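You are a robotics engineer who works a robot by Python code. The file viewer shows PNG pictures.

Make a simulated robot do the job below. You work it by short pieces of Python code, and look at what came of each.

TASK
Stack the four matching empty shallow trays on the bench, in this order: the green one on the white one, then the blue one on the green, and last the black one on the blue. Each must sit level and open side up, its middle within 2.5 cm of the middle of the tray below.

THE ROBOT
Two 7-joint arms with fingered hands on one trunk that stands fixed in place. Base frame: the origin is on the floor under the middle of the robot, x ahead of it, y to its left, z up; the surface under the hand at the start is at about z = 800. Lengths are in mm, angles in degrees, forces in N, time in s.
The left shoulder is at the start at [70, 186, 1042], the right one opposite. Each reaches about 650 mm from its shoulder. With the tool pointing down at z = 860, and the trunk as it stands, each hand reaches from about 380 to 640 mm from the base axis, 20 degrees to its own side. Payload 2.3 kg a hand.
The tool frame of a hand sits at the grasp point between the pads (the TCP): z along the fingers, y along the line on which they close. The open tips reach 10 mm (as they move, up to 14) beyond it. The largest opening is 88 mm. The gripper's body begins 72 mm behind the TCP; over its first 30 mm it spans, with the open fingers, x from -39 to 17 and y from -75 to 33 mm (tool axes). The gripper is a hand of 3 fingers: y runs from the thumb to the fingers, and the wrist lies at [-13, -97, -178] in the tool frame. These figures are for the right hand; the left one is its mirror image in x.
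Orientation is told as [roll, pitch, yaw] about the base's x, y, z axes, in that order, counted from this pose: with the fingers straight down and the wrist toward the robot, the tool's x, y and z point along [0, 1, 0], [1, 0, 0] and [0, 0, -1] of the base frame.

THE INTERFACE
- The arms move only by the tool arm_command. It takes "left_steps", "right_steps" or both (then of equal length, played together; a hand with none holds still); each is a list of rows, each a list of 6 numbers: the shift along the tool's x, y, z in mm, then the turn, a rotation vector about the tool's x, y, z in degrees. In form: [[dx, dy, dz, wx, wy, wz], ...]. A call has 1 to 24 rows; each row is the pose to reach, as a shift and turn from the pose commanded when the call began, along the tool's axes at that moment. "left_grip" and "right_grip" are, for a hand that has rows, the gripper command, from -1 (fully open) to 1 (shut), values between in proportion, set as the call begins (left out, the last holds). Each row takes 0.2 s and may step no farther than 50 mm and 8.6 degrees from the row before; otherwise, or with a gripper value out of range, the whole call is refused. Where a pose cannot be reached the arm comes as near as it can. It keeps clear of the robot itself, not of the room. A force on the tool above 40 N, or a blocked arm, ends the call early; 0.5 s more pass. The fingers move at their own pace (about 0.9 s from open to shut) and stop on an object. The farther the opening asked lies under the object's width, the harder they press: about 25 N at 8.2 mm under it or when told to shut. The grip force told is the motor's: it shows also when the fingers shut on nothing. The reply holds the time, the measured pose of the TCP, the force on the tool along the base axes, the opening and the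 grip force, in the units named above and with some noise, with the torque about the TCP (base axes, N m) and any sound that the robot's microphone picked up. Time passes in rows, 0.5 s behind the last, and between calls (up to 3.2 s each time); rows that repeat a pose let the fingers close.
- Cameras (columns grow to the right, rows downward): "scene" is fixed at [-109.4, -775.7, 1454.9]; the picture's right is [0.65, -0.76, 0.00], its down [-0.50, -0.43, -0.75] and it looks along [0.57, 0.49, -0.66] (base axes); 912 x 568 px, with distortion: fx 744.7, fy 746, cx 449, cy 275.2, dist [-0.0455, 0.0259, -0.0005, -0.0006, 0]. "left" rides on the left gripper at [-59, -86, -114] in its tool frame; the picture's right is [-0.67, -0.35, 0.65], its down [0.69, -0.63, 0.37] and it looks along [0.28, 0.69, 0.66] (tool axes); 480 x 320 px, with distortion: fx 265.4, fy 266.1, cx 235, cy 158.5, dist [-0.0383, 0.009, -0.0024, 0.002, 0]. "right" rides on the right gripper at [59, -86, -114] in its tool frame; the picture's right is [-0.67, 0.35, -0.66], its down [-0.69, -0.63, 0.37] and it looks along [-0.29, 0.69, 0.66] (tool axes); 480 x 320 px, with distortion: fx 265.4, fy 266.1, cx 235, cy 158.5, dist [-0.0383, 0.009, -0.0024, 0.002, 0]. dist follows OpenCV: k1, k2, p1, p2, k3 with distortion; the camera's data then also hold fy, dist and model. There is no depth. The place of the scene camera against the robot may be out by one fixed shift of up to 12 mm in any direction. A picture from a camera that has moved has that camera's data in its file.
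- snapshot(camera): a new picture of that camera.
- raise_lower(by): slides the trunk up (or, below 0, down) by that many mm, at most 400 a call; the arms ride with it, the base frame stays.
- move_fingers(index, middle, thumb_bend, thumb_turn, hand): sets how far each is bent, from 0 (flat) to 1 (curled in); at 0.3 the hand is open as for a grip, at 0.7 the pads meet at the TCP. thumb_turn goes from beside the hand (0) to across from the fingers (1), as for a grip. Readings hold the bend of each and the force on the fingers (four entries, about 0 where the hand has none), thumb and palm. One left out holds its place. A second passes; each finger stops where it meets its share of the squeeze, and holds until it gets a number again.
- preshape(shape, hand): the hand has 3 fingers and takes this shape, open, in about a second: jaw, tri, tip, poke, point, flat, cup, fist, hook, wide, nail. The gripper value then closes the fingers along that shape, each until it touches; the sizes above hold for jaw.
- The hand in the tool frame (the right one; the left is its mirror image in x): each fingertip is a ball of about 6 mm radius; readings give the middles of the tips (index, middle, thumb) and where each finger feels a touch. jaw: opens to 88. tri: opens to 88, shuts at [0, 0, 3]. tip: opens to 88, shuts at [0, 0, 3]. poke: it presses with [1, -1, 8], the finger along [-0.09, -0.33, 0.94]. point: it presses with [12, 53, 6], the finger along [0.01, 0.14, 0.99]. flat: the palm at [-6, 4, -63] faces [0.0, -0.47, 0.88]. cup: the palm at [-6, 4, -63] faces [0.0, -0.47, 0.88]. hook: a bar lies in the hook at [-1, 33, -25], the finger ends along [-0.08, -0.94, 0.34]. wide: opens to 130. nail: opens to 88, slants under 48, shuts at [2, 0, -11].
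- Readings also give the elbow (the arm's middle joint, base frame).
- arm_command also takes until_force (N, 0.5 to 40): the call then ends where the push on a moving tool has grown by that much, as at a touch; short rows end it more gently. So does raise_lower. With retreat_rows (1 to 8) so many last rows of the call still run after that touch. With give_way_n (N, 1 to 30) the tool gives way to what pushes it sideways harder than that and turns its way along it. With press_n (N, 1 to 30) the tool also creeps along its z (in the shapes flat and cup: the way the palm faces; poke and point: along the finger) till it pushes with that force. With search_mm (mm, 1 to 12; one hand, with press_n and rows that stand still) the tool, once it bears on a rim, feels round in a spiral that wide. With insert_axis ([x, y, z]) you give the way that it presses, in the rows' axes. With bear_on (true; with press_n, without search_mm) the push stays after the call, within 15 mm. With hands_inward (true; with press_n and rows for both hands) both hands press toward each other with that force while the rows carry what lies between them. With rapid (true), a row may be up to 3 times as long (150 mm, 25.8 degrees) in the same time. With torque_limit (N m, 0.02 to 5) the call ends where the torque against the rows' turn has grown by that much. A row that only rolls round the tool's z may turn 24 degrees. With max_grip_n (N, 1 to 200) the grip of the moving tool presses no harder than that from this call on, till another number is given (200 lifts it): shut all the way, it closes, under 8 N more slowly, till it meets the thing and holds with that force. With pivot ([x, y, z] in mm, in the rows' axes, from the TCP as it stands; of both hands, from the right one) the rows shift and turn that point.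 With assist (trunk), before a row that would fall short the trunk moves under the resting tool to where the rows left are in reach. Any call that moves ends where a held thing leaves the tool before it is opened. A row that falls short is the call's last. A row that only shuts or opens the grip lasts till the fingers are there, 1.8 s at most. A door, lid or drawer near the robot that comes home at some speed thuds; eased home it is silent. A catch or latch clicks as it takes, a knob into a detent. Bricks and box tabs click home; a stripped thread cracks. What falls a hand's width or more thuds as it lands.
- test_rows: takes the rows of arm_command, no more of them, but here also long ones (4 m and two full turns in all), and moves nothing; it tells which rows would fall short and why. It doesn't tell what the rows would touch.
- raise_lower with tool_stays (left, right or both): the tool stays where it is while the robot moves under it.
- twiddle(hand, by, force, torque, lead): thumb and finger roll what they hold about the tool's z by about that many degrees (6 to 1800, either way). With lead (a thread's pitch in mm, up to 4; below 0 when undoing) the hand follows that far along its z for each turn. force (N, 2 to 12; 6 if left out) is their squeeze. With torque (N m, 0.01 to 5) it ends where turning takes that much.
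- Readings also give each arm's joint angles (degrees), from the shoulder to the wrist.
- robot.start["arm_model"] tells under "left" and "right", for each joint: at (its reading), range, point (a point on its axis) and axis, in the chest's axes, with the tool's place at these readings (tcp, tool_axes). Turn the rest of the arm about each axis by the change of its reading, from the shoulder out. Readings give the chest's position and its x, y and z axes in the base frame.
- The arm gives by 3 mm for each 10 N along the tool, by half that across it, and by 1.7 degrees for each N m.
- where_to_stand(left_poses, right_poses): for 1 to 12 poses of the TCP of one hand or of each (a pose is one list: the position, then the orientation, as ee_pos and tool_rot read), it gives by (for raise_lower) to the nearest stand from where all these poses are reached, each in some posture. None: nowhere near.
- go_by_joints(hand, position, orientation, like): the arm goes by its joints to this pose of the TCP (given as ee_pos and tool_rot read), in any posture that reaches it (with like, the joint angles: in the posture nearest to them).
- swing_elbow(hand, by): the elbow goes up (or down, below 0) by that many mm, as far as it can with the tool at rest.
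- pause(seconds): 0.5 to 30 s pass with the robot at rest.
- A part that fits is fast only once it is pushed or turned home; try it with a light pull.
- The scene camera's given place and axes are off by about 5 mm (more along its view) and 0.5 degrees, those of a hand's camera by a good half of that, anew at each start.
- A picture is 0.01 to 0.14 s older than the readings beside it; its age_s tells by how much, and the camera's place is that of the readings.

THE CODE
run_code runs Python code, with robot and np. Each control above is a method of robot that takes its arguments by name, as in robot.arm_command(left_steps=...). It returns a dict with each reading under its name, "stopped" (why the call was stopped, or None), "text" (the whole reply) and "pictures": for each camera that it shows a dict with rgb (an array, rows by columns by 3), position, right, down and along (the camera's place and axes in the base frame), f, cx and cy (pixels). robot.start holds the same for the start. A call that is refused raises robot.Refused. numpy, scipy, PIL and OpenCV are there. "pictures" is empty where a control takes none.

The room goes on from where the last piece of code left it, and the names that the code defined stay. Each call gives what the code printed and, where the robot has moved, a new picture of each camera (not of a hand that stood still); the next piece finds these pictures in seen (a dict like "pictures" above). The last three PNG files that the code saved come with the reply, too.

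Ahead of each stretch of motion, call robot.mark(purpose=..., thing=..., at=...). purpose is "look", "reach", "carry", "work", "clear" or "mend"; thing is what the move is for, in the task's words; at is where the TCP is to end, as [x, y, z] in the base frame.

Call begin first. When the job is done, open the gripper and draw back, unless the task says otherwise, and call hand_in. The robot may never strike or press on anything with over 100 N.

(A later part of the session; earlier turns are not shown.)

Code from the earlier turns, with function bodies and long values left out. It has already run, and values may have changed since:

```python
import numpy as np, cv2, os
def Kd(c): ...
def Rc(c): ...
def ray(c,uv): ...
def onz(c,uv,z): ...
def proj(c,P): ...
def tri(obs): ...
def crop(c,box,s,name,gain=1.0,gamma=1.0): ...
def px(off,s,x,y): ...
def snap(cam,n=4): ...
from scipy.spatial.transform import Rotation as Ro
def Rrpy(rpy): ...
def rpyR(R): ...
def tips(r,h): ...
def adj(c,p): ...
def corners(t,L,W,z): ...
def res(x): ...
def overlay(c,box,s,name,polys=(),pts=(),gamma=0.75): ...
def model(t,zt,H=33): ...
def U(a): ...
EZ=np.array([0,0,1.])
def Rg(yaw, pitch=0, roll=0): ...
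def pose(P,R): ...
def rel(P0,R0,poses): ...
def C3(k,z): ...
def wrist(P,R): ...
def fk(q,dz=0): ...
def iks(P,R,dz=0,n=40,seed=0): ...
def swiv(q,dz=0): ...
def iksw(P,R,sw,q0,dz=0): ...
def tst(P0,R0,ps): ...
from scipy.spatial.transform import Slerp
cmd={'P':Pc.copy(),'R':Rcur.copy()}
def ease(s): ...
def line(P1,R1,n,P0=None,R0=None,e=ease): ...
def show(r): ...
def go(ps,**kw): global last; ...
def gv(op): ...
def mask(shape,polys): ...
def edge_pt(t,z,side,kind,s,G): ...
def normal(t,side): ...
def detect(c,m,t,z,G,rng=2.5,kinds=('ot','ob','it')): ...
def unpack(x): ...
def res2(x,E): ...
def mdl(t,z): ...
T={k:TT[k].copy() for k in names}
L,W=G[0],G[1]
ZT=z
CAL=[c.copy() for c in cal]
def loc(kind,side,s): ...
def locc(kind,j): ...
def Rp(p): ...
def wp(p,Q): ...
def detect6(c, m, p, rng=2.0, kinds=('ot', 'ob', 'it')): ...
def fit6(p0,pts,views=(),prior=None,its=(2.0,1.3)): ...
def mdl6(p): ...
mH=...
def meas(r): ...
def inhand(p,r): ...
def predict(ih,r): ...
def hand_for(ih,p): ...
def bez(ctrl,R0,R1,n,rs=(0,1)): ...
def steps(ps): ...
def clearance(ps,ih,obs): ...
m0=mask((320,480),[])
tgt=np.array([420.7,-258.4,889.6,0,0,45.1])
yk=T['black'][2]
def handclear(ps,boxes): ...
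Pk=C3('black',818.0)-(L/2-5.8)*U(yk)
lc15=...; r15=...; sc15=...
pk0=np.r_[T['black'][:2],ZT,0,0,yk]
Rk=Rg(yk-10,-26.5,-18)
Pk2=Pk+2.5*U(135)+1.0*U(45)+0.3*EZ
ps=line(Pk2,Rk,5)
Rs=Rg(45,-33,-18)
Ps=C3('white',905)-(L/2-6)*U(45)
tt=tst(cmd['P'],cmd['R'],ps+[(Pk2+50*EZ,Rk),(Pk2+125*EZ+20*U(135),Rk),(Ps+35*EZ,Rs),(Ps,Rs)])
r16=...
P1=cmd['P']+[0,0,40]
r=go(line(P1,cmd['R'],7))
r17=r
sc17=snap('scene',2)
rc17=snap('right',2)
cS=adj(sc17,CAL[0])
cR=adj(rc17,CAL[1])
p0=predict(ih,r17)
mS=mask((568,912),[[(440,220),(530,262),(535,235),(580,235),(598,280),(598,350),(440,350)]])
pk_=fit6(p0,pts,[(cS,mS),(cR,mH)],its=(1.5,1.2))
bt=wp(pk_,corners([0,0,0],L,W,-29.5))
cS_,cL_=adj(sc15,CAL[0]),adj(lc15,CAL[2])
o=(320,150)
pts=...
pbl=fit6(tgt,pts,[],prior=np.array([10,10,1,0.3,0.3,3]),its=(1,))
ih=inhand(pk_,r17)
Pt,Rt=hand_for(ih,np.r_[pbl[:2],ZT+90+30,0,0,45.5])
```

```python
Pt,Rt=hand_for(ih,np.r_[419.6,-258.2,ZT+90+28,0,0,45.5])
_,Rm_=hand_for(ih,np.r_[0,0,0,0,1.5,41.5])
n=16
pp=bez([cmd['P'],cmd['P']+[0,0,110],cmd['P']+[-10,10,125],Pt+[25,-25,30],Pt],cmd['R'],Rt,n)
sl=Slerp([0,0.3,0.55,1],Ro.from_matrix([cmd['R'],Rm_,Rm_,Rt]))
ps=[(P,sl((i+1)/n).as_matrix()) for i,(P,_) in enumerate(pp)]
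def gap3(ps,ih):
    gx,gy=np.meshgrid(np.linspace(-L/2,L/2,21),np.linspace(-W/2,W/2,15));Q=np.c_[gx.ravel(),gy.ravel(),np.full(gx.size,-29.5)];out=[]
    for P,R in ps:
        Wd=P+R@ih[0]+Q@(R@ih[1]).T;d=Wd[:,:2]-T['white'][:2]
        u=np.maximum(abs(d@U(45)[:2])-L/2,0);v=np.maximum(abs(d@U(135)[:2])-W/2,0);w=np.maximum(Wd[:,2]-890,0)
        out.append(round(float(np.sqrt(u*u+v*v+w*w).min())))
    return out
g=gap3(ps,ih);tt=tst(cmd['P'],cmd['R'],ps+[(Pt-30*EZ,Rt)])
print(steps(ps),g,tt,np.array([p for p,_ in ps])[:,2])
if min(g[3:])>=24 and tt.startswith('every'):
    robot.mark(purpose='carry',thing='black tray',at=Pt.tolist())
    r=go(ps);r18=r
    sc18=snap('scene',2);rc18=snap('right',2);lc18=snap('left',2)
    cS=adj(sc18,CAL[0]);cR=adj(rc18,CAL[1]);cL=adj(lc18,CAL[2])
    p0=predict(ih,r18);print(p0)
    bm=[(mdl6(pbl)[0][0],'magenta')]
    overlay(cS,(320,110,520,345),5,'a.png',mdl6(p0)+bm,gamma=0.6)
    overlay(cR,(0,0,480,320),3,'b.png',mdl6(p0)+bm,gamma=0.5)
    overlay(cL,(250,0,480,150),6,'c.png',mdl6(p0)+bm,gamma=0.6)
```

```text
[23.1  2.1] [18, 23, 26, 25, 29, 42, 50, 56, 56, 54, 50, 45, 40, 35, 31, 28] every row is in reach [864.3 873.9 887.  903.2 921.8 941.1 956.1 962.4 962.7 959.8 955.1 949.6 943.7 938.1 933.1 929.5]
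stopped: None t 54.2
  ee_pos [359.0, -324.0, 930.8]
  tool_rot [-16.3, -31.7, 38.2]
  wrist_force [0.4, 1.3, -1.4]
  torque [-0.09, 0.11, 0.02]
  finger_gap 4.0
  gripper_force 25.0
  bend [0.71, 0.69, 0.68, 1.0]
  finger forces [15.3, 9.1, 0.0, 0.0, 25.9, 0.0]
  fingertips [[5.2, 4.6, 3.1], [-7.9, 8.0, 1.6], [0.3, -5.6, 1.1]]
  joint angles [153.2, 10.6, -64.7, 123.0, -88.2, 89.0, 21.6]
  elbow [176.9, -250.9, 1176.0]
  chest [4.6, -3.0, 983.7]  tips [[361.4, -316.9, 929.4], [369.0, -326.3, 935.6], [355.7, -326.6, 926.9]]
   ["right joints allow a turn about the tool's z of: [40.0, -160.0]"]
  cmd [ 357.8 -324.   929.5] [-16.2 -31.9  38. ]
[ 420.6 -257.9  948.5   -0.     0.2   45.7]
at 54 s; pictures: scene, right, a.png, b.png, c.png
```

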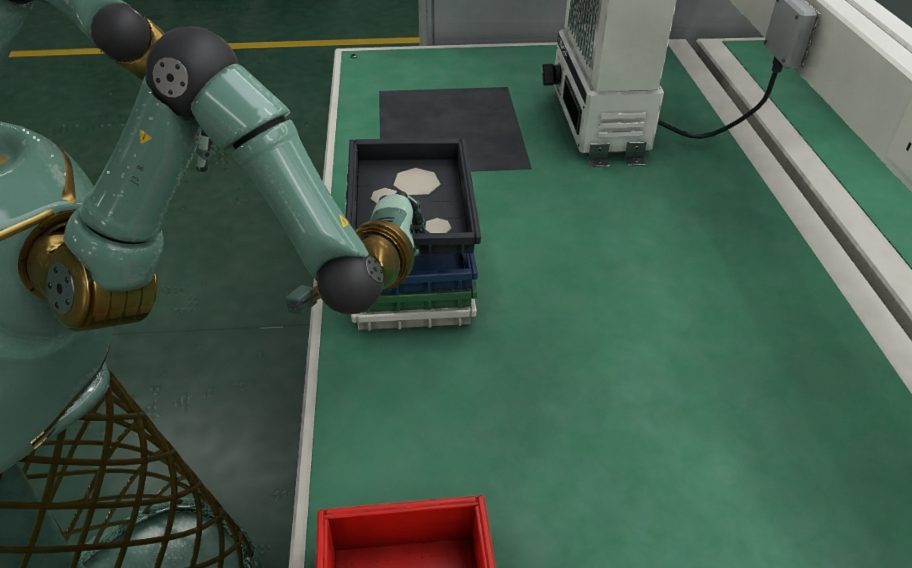

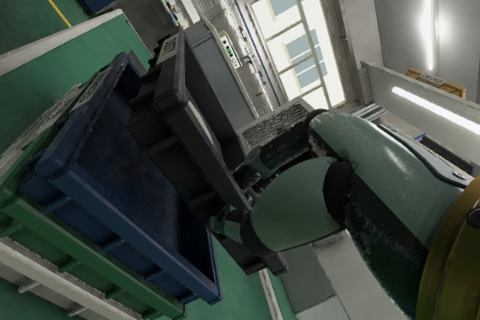

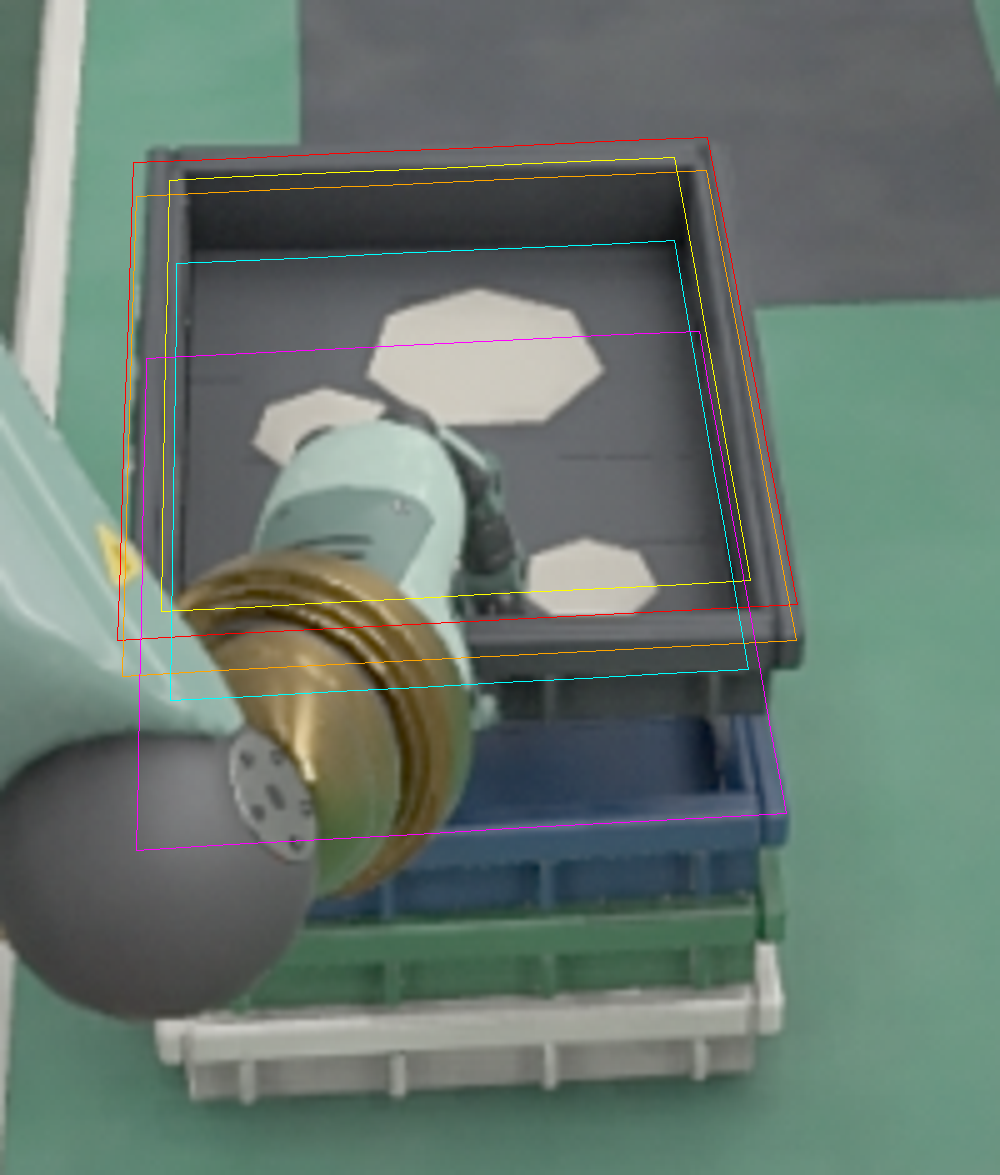

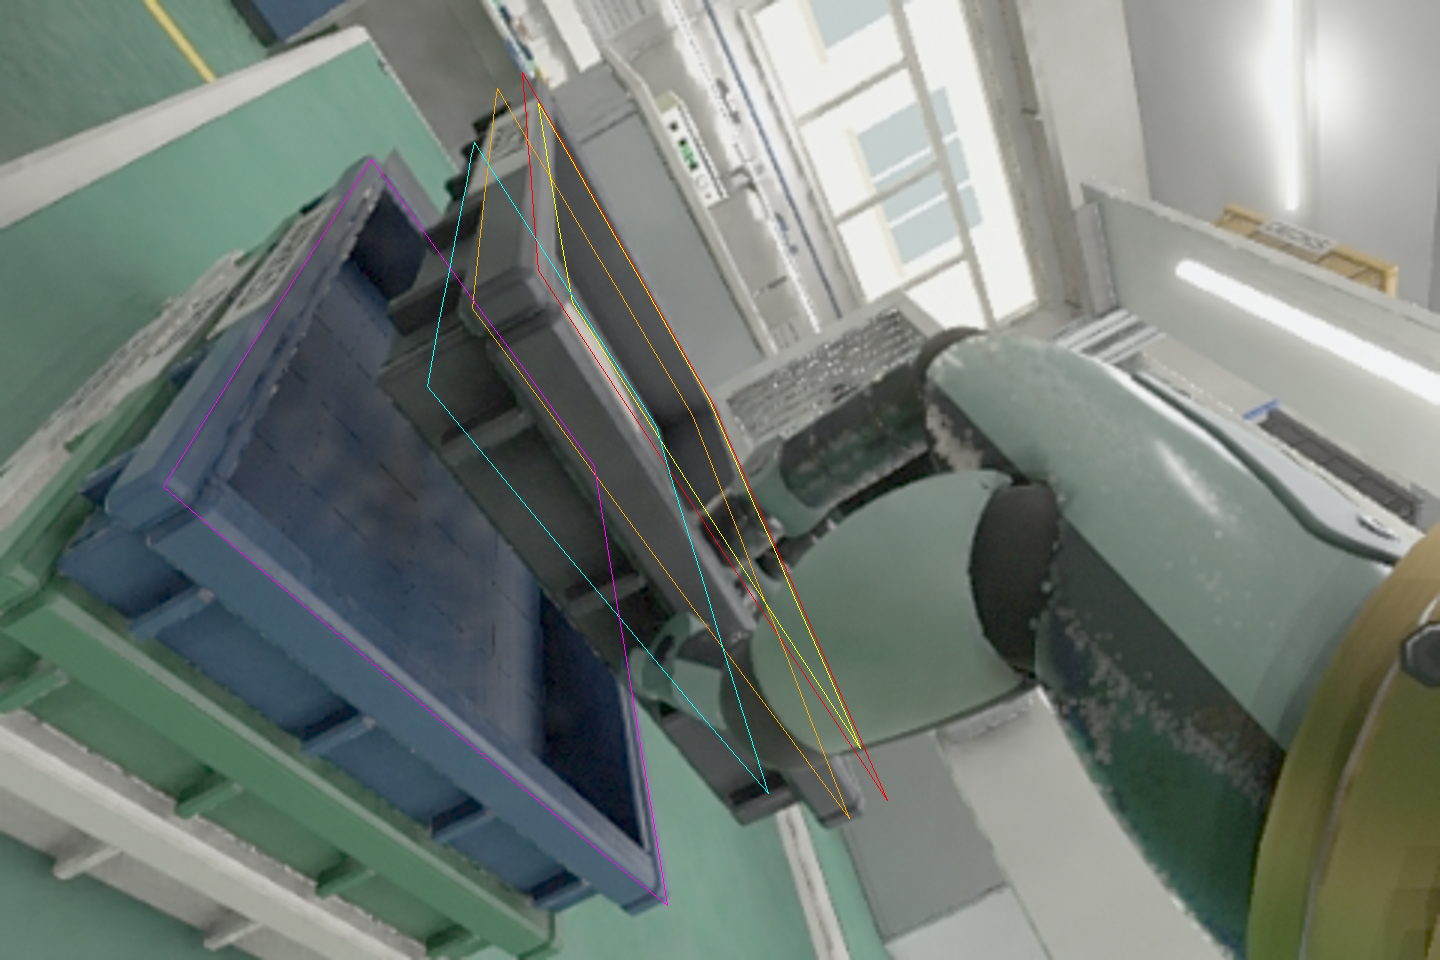

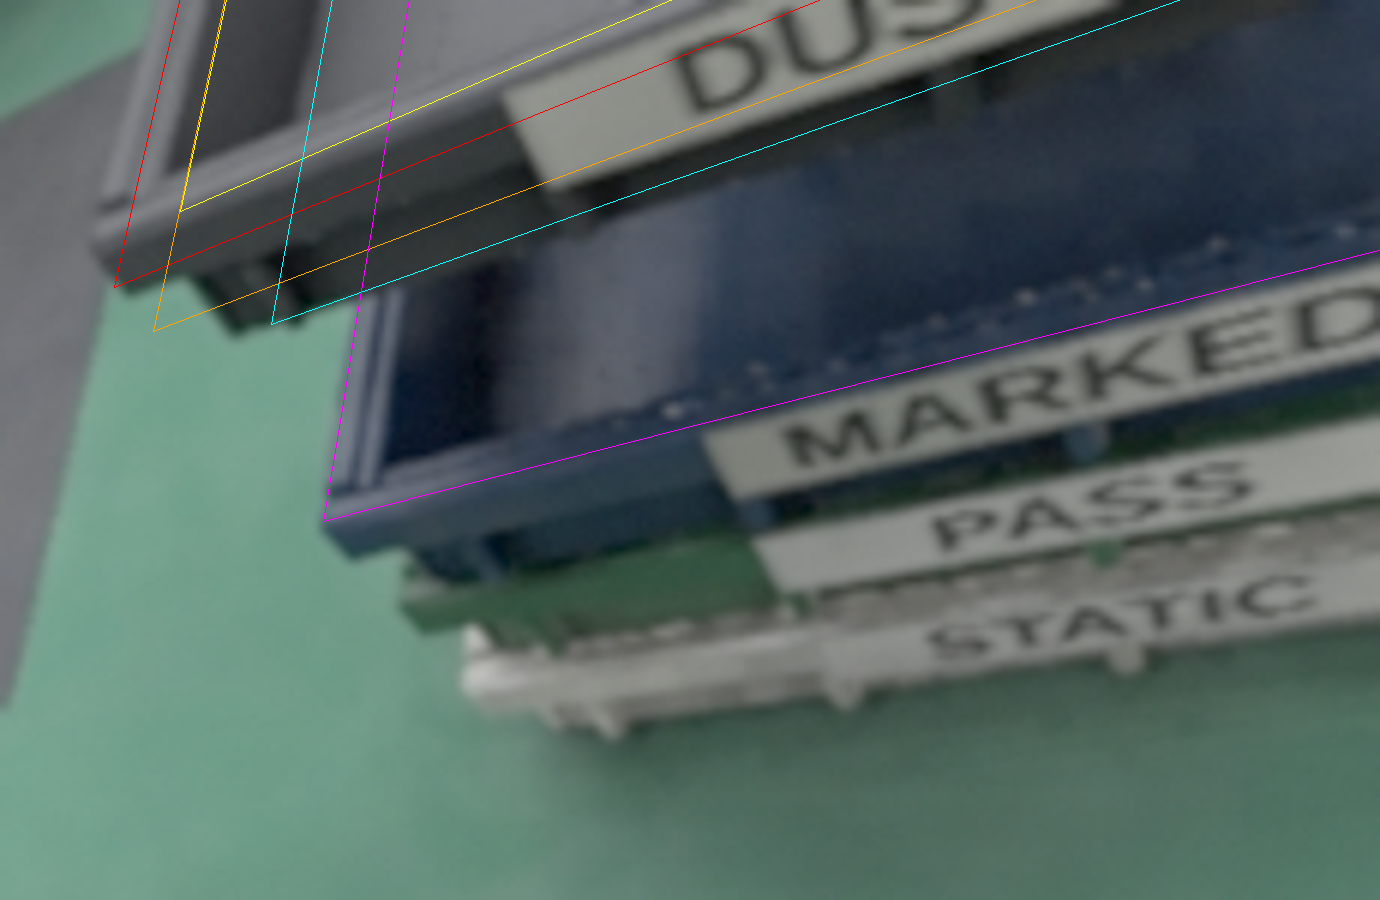

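```python
o=(320,110);o3=(250,0)
pts=[(cS,locc('ot',0),px(o,5,150,150)),(cS,locc('ot',1),px(o,5,722,145)),(cS,locc('ot',2),px(o,5,803,635)),(cS,locc('it',0),px(o,5,186,172)),(cS,locc('fl',0),px(o,5,192,250)),
(cR,locc('ot',0),px((0,0),3,543,85)),(cR,locc('ot',3),px((0,0),3,530,272)),(cR,locc('ot',2),px((0,0),3,866,808)),(cR,locc('ob',3),px((0,0),3,458,315)),(cR,locc('ob',2),px((0,0),3,830,829)),
(cL,locc('ot',0),px(o3,6,88,243)),(cL,locc('ob',0),px(o3,6,128,296)),(cL,locc('it',0),px(o3,6,165,178))]
mS=mask((568,912),[[(320,170),(355,225),(375,192),(420,192),(428,232),(420,290),(320,320)]])
pk_=fit6(p0,pts,[(cS,mS),(cR,mH),(cL,m0)],its=(1.5,1.2))
print('tips in tray frame',(tips(r18,'right')-pk_[:3])@Rp(pk_))
overlay(cS,(320,110,520,345),5,'a.png',mdl6(pk_)+bm,gamma=0.6)
overlay(cR,(0,0,480,320),3,'b.png',mdl6(pk_)+bm,gamma=0.5)
ih=inhand(pk_,r18)
tgk=np.array([419.4,-258.2,919.6,0,0,45.6])
Pt,Rt=hand_for(ih,tgk);print(Pt,rpyR(Rt),tst(cmd['P'],cmd['R'],line(Pt,Rt,5))[:200])
```

```text
pts fit [ 423.5 -259.2  947.     1.4   -1.3   44.4]
edge fit [ 423.5 -259.4  947.2    1.6   -1.1   44.7] [89, 55, 10] rms 0.68
tips in tray frame [[-84.9   2.4 -16.1]
 [-86.   -9.5  -9.6]
 [-95.8  -0.6 -18.4]]
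[ 356.  -324.3  905.1] [-18.3 -30.7  40.1] every row is in reach
at 54 s; pictures: scene, a.png, b.png
```

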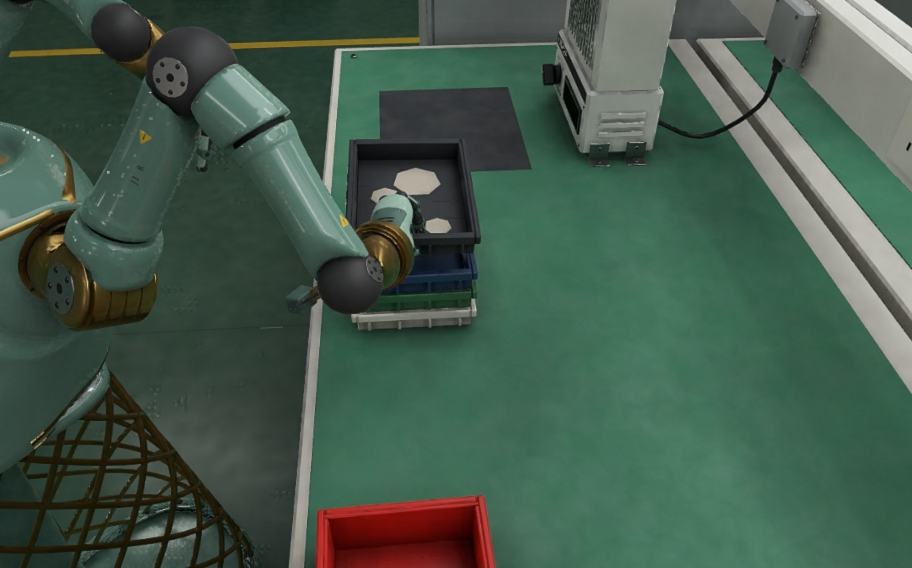

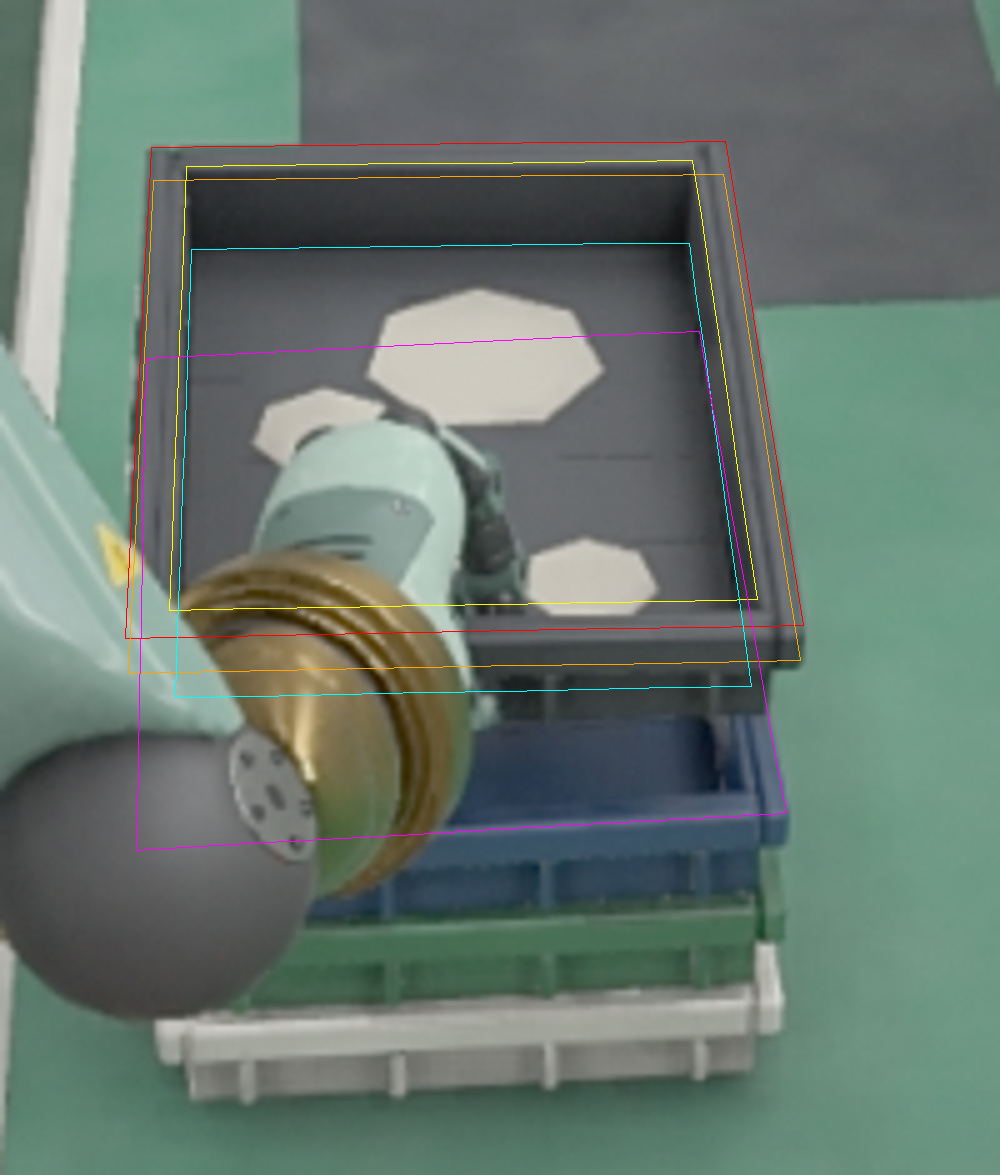

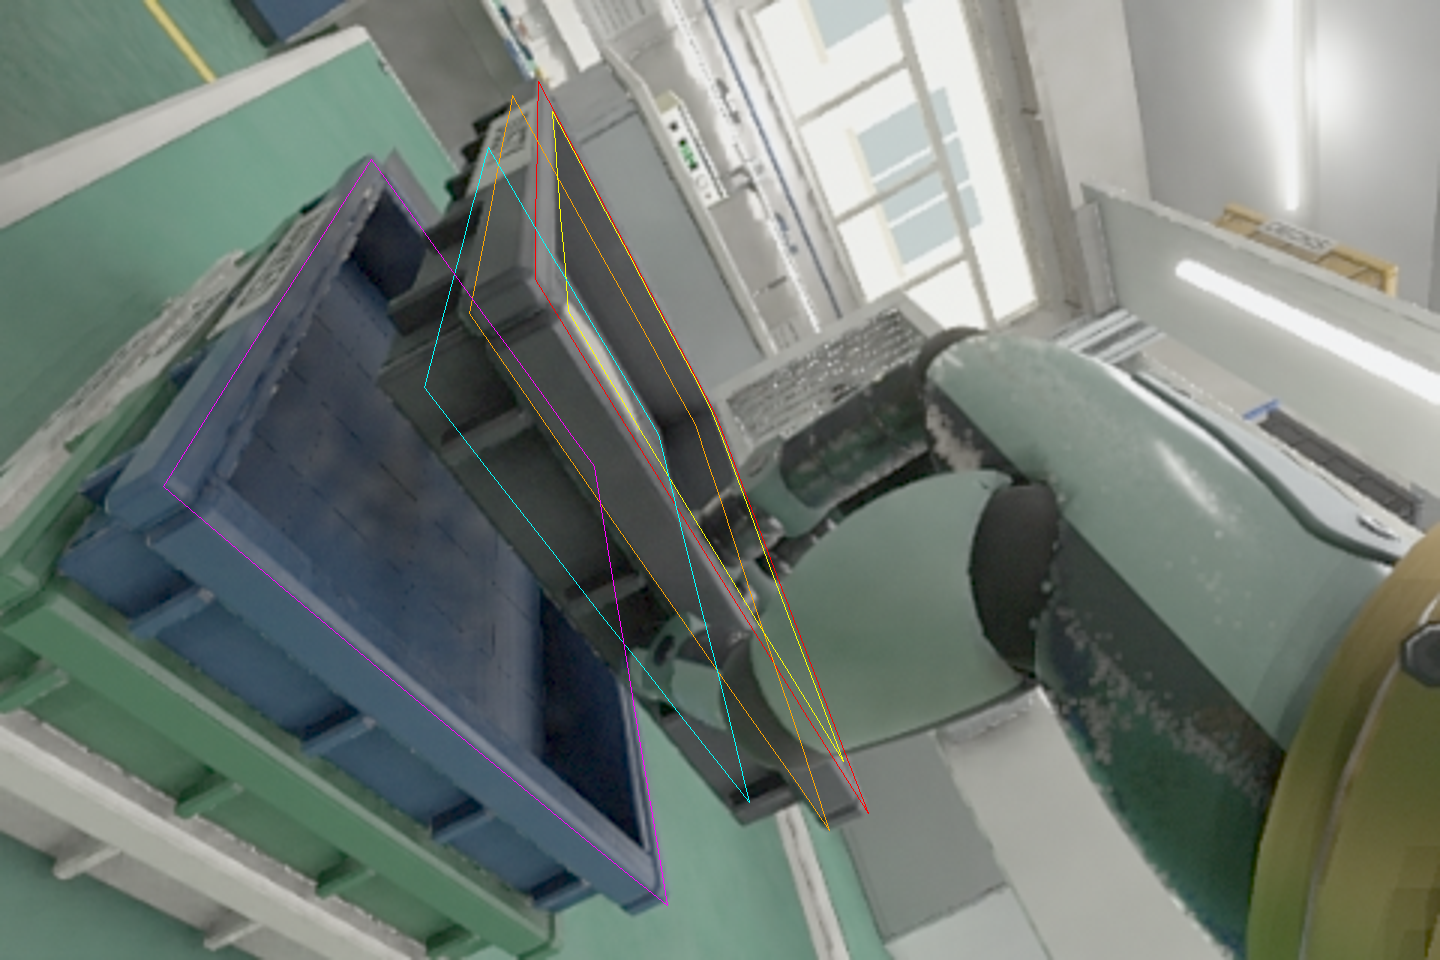

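```python
Pt=Pt+0.6*(cmd['P']-meas(r18)[0])*[1,1,0]
ps=line(Pt+8*EZ,Rt,4,e=lambda s:s)+[(Pt+dz*EZ,Rt) for dz in (5,2.5,0.5,-1.5,-3.5,-5.5)]
robot.mark(purpose='carry',thing='black tray',at=Pt.tolist())
r=go(ps,until_force=3.5);r19=r
sc19=snap('scene',2);rc19=snap('right',2);lc19=snap('left',2)
cS=adj(sc19,CAL[0]);cR=adj(rc19,CAL[1]);cL=adj(lc19,CAL[2])
print(predict(ih,r19))
overlay(cS,(320,110,520,345),5,'a.png',mdl6(tgk)[:1]+bm,gamma=0.6)
overlay(cR,(0,0,480,320),3,'b.png',mdl6(tgk)[:1]+bm,gamma=0.5)
overlay(cL,(250,0,480,150),6,'c.png',mdl6(tgk)[:1]+bm,gamma=0.6)
```

```text
stopped: stopped in row 10 (right hand): the force on the tool changed by as much as was asked; the commanded pose now lies on the row's line, as far along as the tool got t 56.6
  ee_pos [353.8, -324.5, 904.4]
  tool_rot [-18.2, -30.6, 39.8]
  wrist_force [0.5, -0.3, -1.2]
  torque [-0.11, 0.06, 0.02]
  finger_gap 3.9
  gripper_force 24.5
  bend [0.71, 0.7, 0.68, 1.0]
  finger forces [15.2, 8.4, 0.0, 0.0, 25.4, 0.1]
  fingertips [[5.8, 3.8, 2.5], [-8.1, 8.2, 1.9], [1.5, -5.8, 0.7]]
  joint angles [150.5, 13.9, -63.1, 124.7, -87.1, 88.4, 13.6]
  elbow [185.4, -259.7, 1169.0]
  chest [4.4, -3.0, 983.7]  tips [[354.9, -317.4, 902.7], [364.2, -326.6, 909.2], [349.6, -326.4, 900.5]]
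   ["right joints allow a turn about the tool's z of: [40.0, -160.0]", "stopped in row 10 (right hand): the force on the tool changed by as much as was asked; the commanded pose now lies on the row's line, as far along as the tool got"]
  cmd [ 353.8 -324.5  904.4] [-18.2 -30.6  39.8]
[ 417.6 -258.7  918.7    0.1    0.1   45.3]
at 57 s; pictures: scene, right, a.png, b.png, c.png
```

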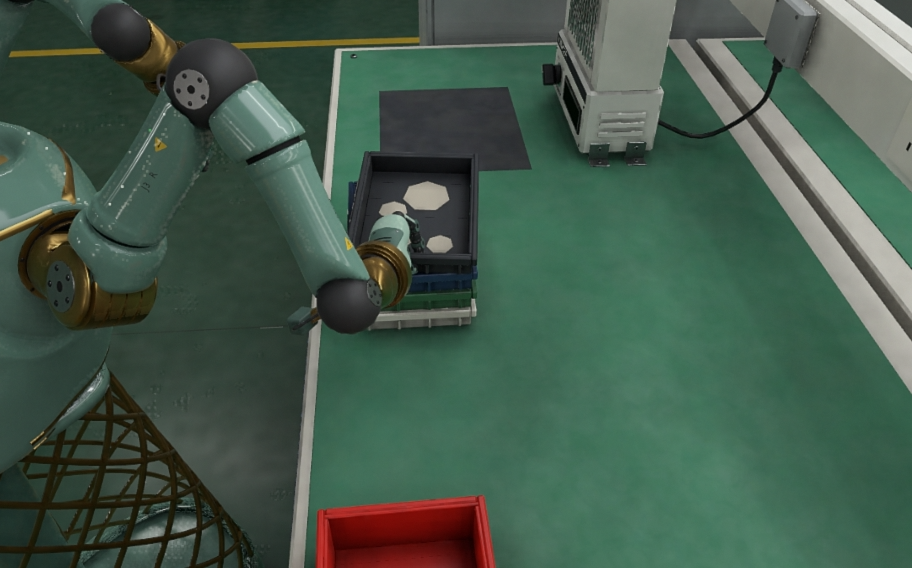

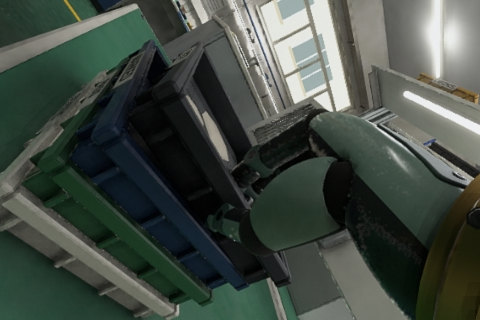

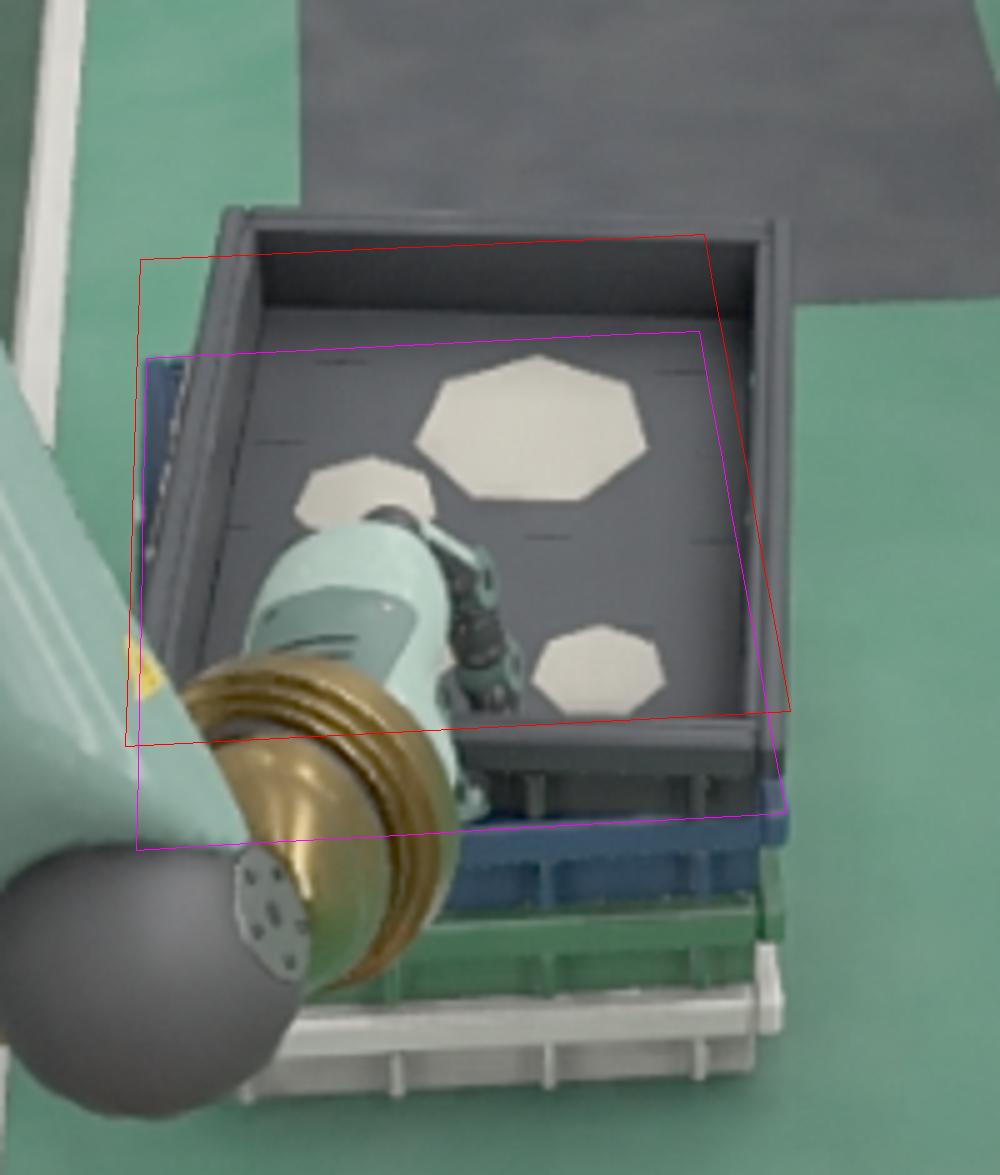

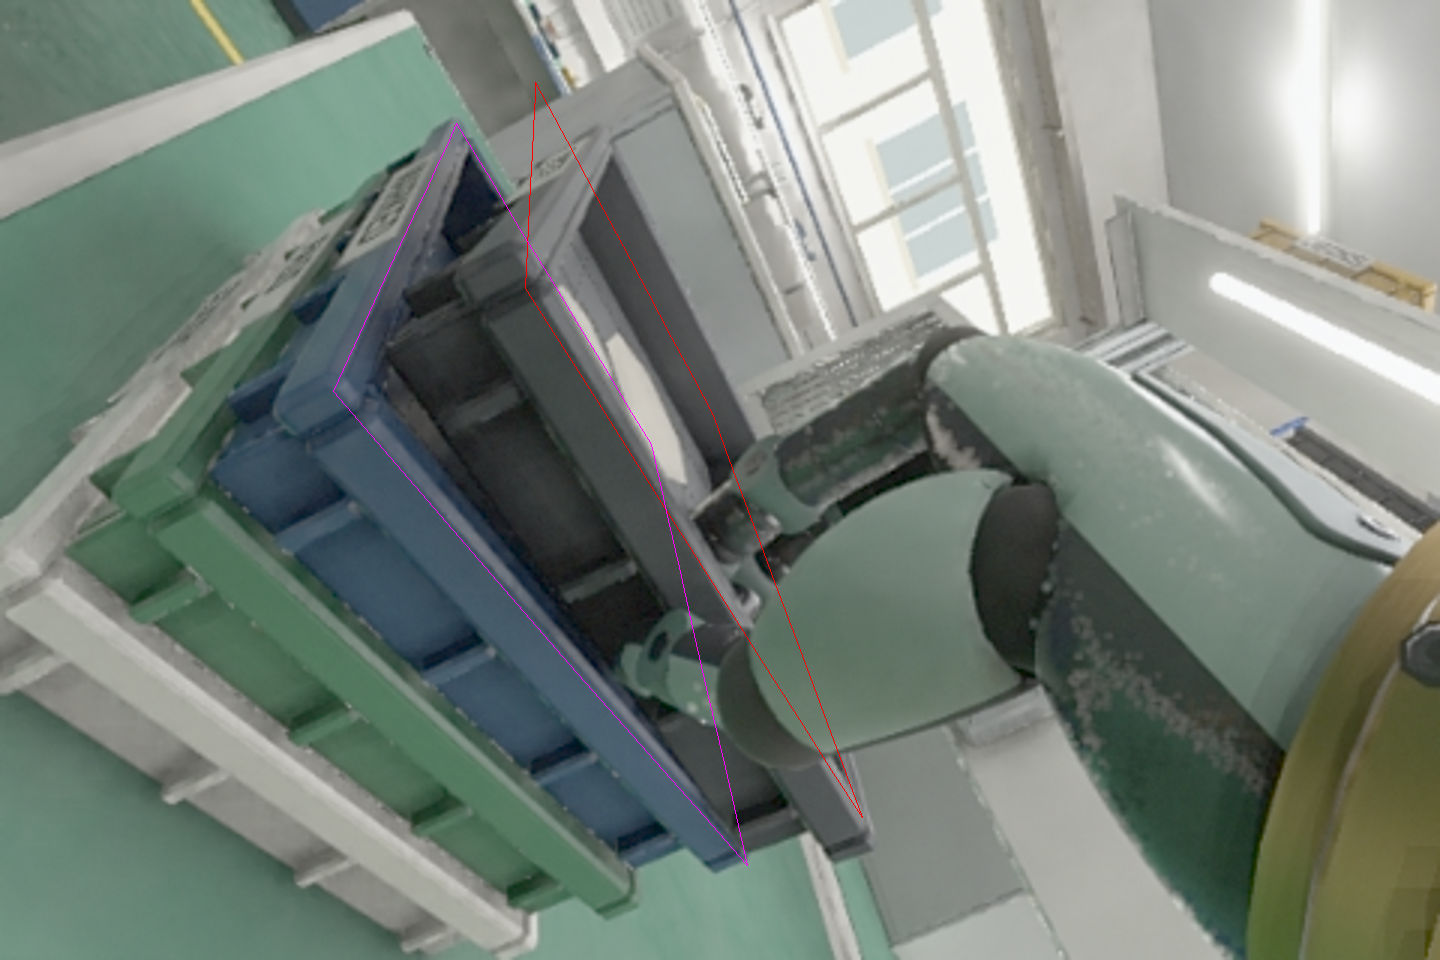

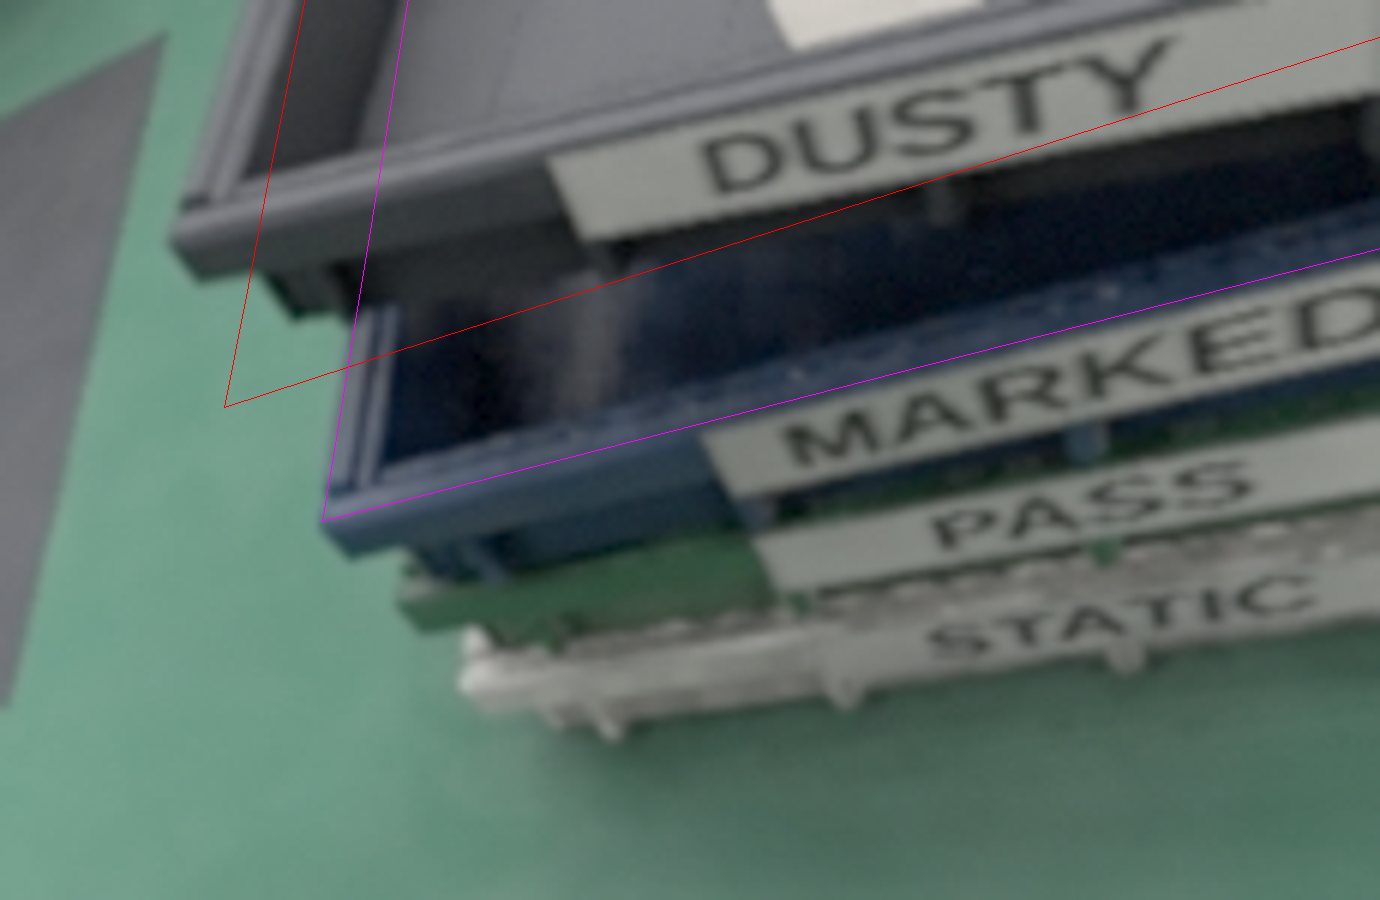

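```python
pts=[(cS,locc('ot',0),px(o,5,225,208)),(cS,locc('ot',1),px(o,5,792,220)),(cS,locc('ot',2),px(o,5,786,748)),(cS,locc('it',0),px(o,5,256,232)),(cS,locc('fl',0),px(o,5,264,307)),
(cR,locc('ot',0),px((0,0),3,606,125)),(cR,locc('ot',3),px((0,0),3,528,248)),(cR,locc('ot',2),px((0,0),3,872,835)),(cR,locc('ob',3),px((0,0),3,453,282)),(cR,locc('ob',2),px((0,0),3,833,862)),
(cL,locc('ot',0),px(o3,6,168,240)),(cL,locc('ob',0),px(o3,6,203,284)),(cL,locc('it',0),px(o3,6,243,185))]
mS=mask((568,912),[[(320,170),(357,245),(375,210),(420,208),(428,252),(420,310),(320,340)]])
pk_=fit6(tgk,pts,[(cS,mS),(cR,mH),(cL,m0)],its=(1.5,1.2))
print('tips in tray frame',(tips(r19,'right')-pk_[:3])@Rp(pk_))
print('bottom',wp(pk_,corners([0,0,0],L-11,W-11,-29.5)))
overlay(cS,(320,110,520,345),5,'a.png',mdl6(pk_)+bm,gamma=0.6)
ih=inhand(pk_,r19)
Pt,Rt=hand_for(ih,tgk);print(Pt,rpyR(Rt),tst(cmd['P'],cmd['R'],line(Pt,Rt,5))[:200])
```

```text
pts fit [ 425.4 -266.   925.9    0.1   -3.4   38.2]
edge fit [ 423.7 -267.5  926.3    0.4   -3.3   38.2] [80, 51, 12] rms 0.91
tips in tray frame [[-86.2   3.2 -18.6]
 [-84.2  -9.8 -12.2]
 [-96.   -0.6 -20.3]]
bottom [[ 455.9 -154.9  902.8]
 [ 540.5 -262.4  901.8]
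 [ 394.  -377.5  890.9]
 [ 309.5 -270.1  891.9]]
[ 356.7 -324.7  903. ] [-18.6 -27.3  47.4] every row is in reach
at 57 s; pictures: scene, a.png
```

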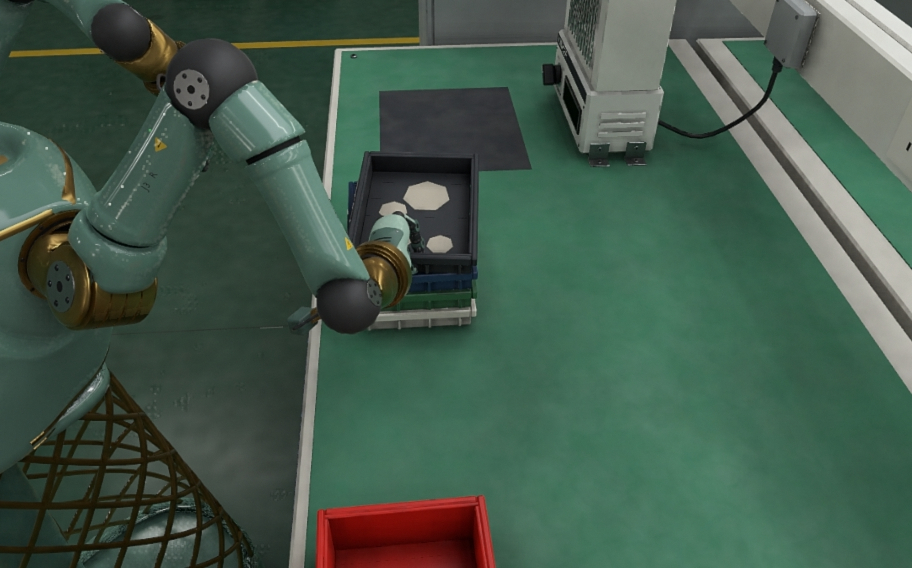

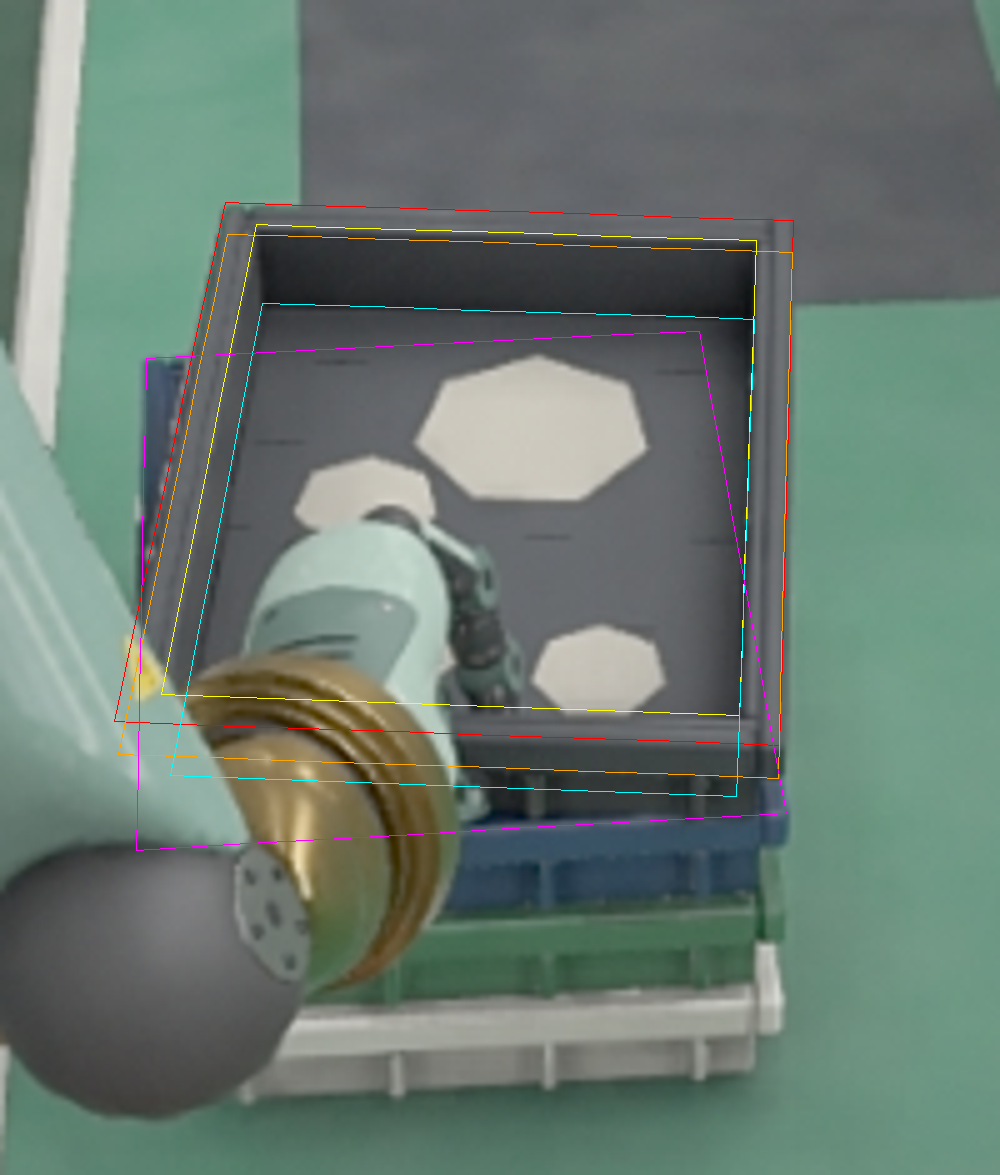

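```python
Pa,Ra=hand_for(ih,tgk+[0,0,4.5,0,-0.7,0])
ps=line(Pa,Ra,6)+[(Pt+dz*EZ,Rt) for dz in (1.5,0,-1.5,-3,-4.5,-6)]
print(Pa,steps(ps))
robot.mark(purpose='carry',thing='black tray',at=Pt.tolist())
r=go(ps,until_force=3.5);r20=r
sc20=snap('scene',2);rc20=snap('right',2);lc20=snap('left',2)
cS=adj(sc20,CAL[0]);cR=adj(rc20,CAL[1]);cL=adj(lc20,CAL[2])
print(predict(ih,r20))
overlay(cS,(320,110,520,345),5,'a.png',mdl6(tgk)[:1]+bm,gamma=0.6)
overlay(cR,(0,0,480,320),3,'b.png',mdl6(tgk)[:1]+bm,gamma=0.5)
overlay(cL,(250,0,480,150),6,'c.png',mdl6(tgk)[:1]+bm,gamma=0.6)
```

```text
[ 356.8 -324.5  906.4] [1.9 1.8]
stopped: stopped in row 9 (right hand): the force on the tool changed by as much as was asked; the commanded pose now lies on the row's line, as far along as the tool got t 59.0
  ee_pos [358.4, -324.6, 905.4]
  tool_rot [-18.5, -27.7, 47.4]
  wrist_force [0.5, -0.5, -1.1]
  torque [-0.1, 0.05, 0.03]
  finger_gap 3.6
  gripper_force 24.6
  bend [0.71, 0.7, 0.68, 1.0]
  finger forces [15.0, 8.8, 0.1, 0.0, 25.2, 0.1]
  fingertips [[5.8, 3.8, 2.5], [-9.1, 7.9, 2.3], [0.4, -5.6, 0.7]]
  joint angles [148.5, 14.6, -62.3, 117.2, -92.8, 90.0, 16.2]
  elbow [193.0, -262.6, 1160.1]
  chest [4.7, -3.1, 983.7]  tips [[358.5, -317.5, 903.4], [369.8, -326.0, 909.7], [355.2, -327.9, 902.1]]
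   ["right joints allow a turn about the tool's z of: [50.0, -160.0]", "stopped in row 9 (right hand): the force on the tool changed by as much as was asked; the commanded pose now lies on the row's line, as far along as the tool got"]
  cmd [ 358.4 -324.6  905.4] [-18.5 -27.7  47.4]
[ 421.  -258.2  922.7    0.1   -0.4   45.7]
at 59 s; pictures: scene, right, a.png, b.png, c.png
```

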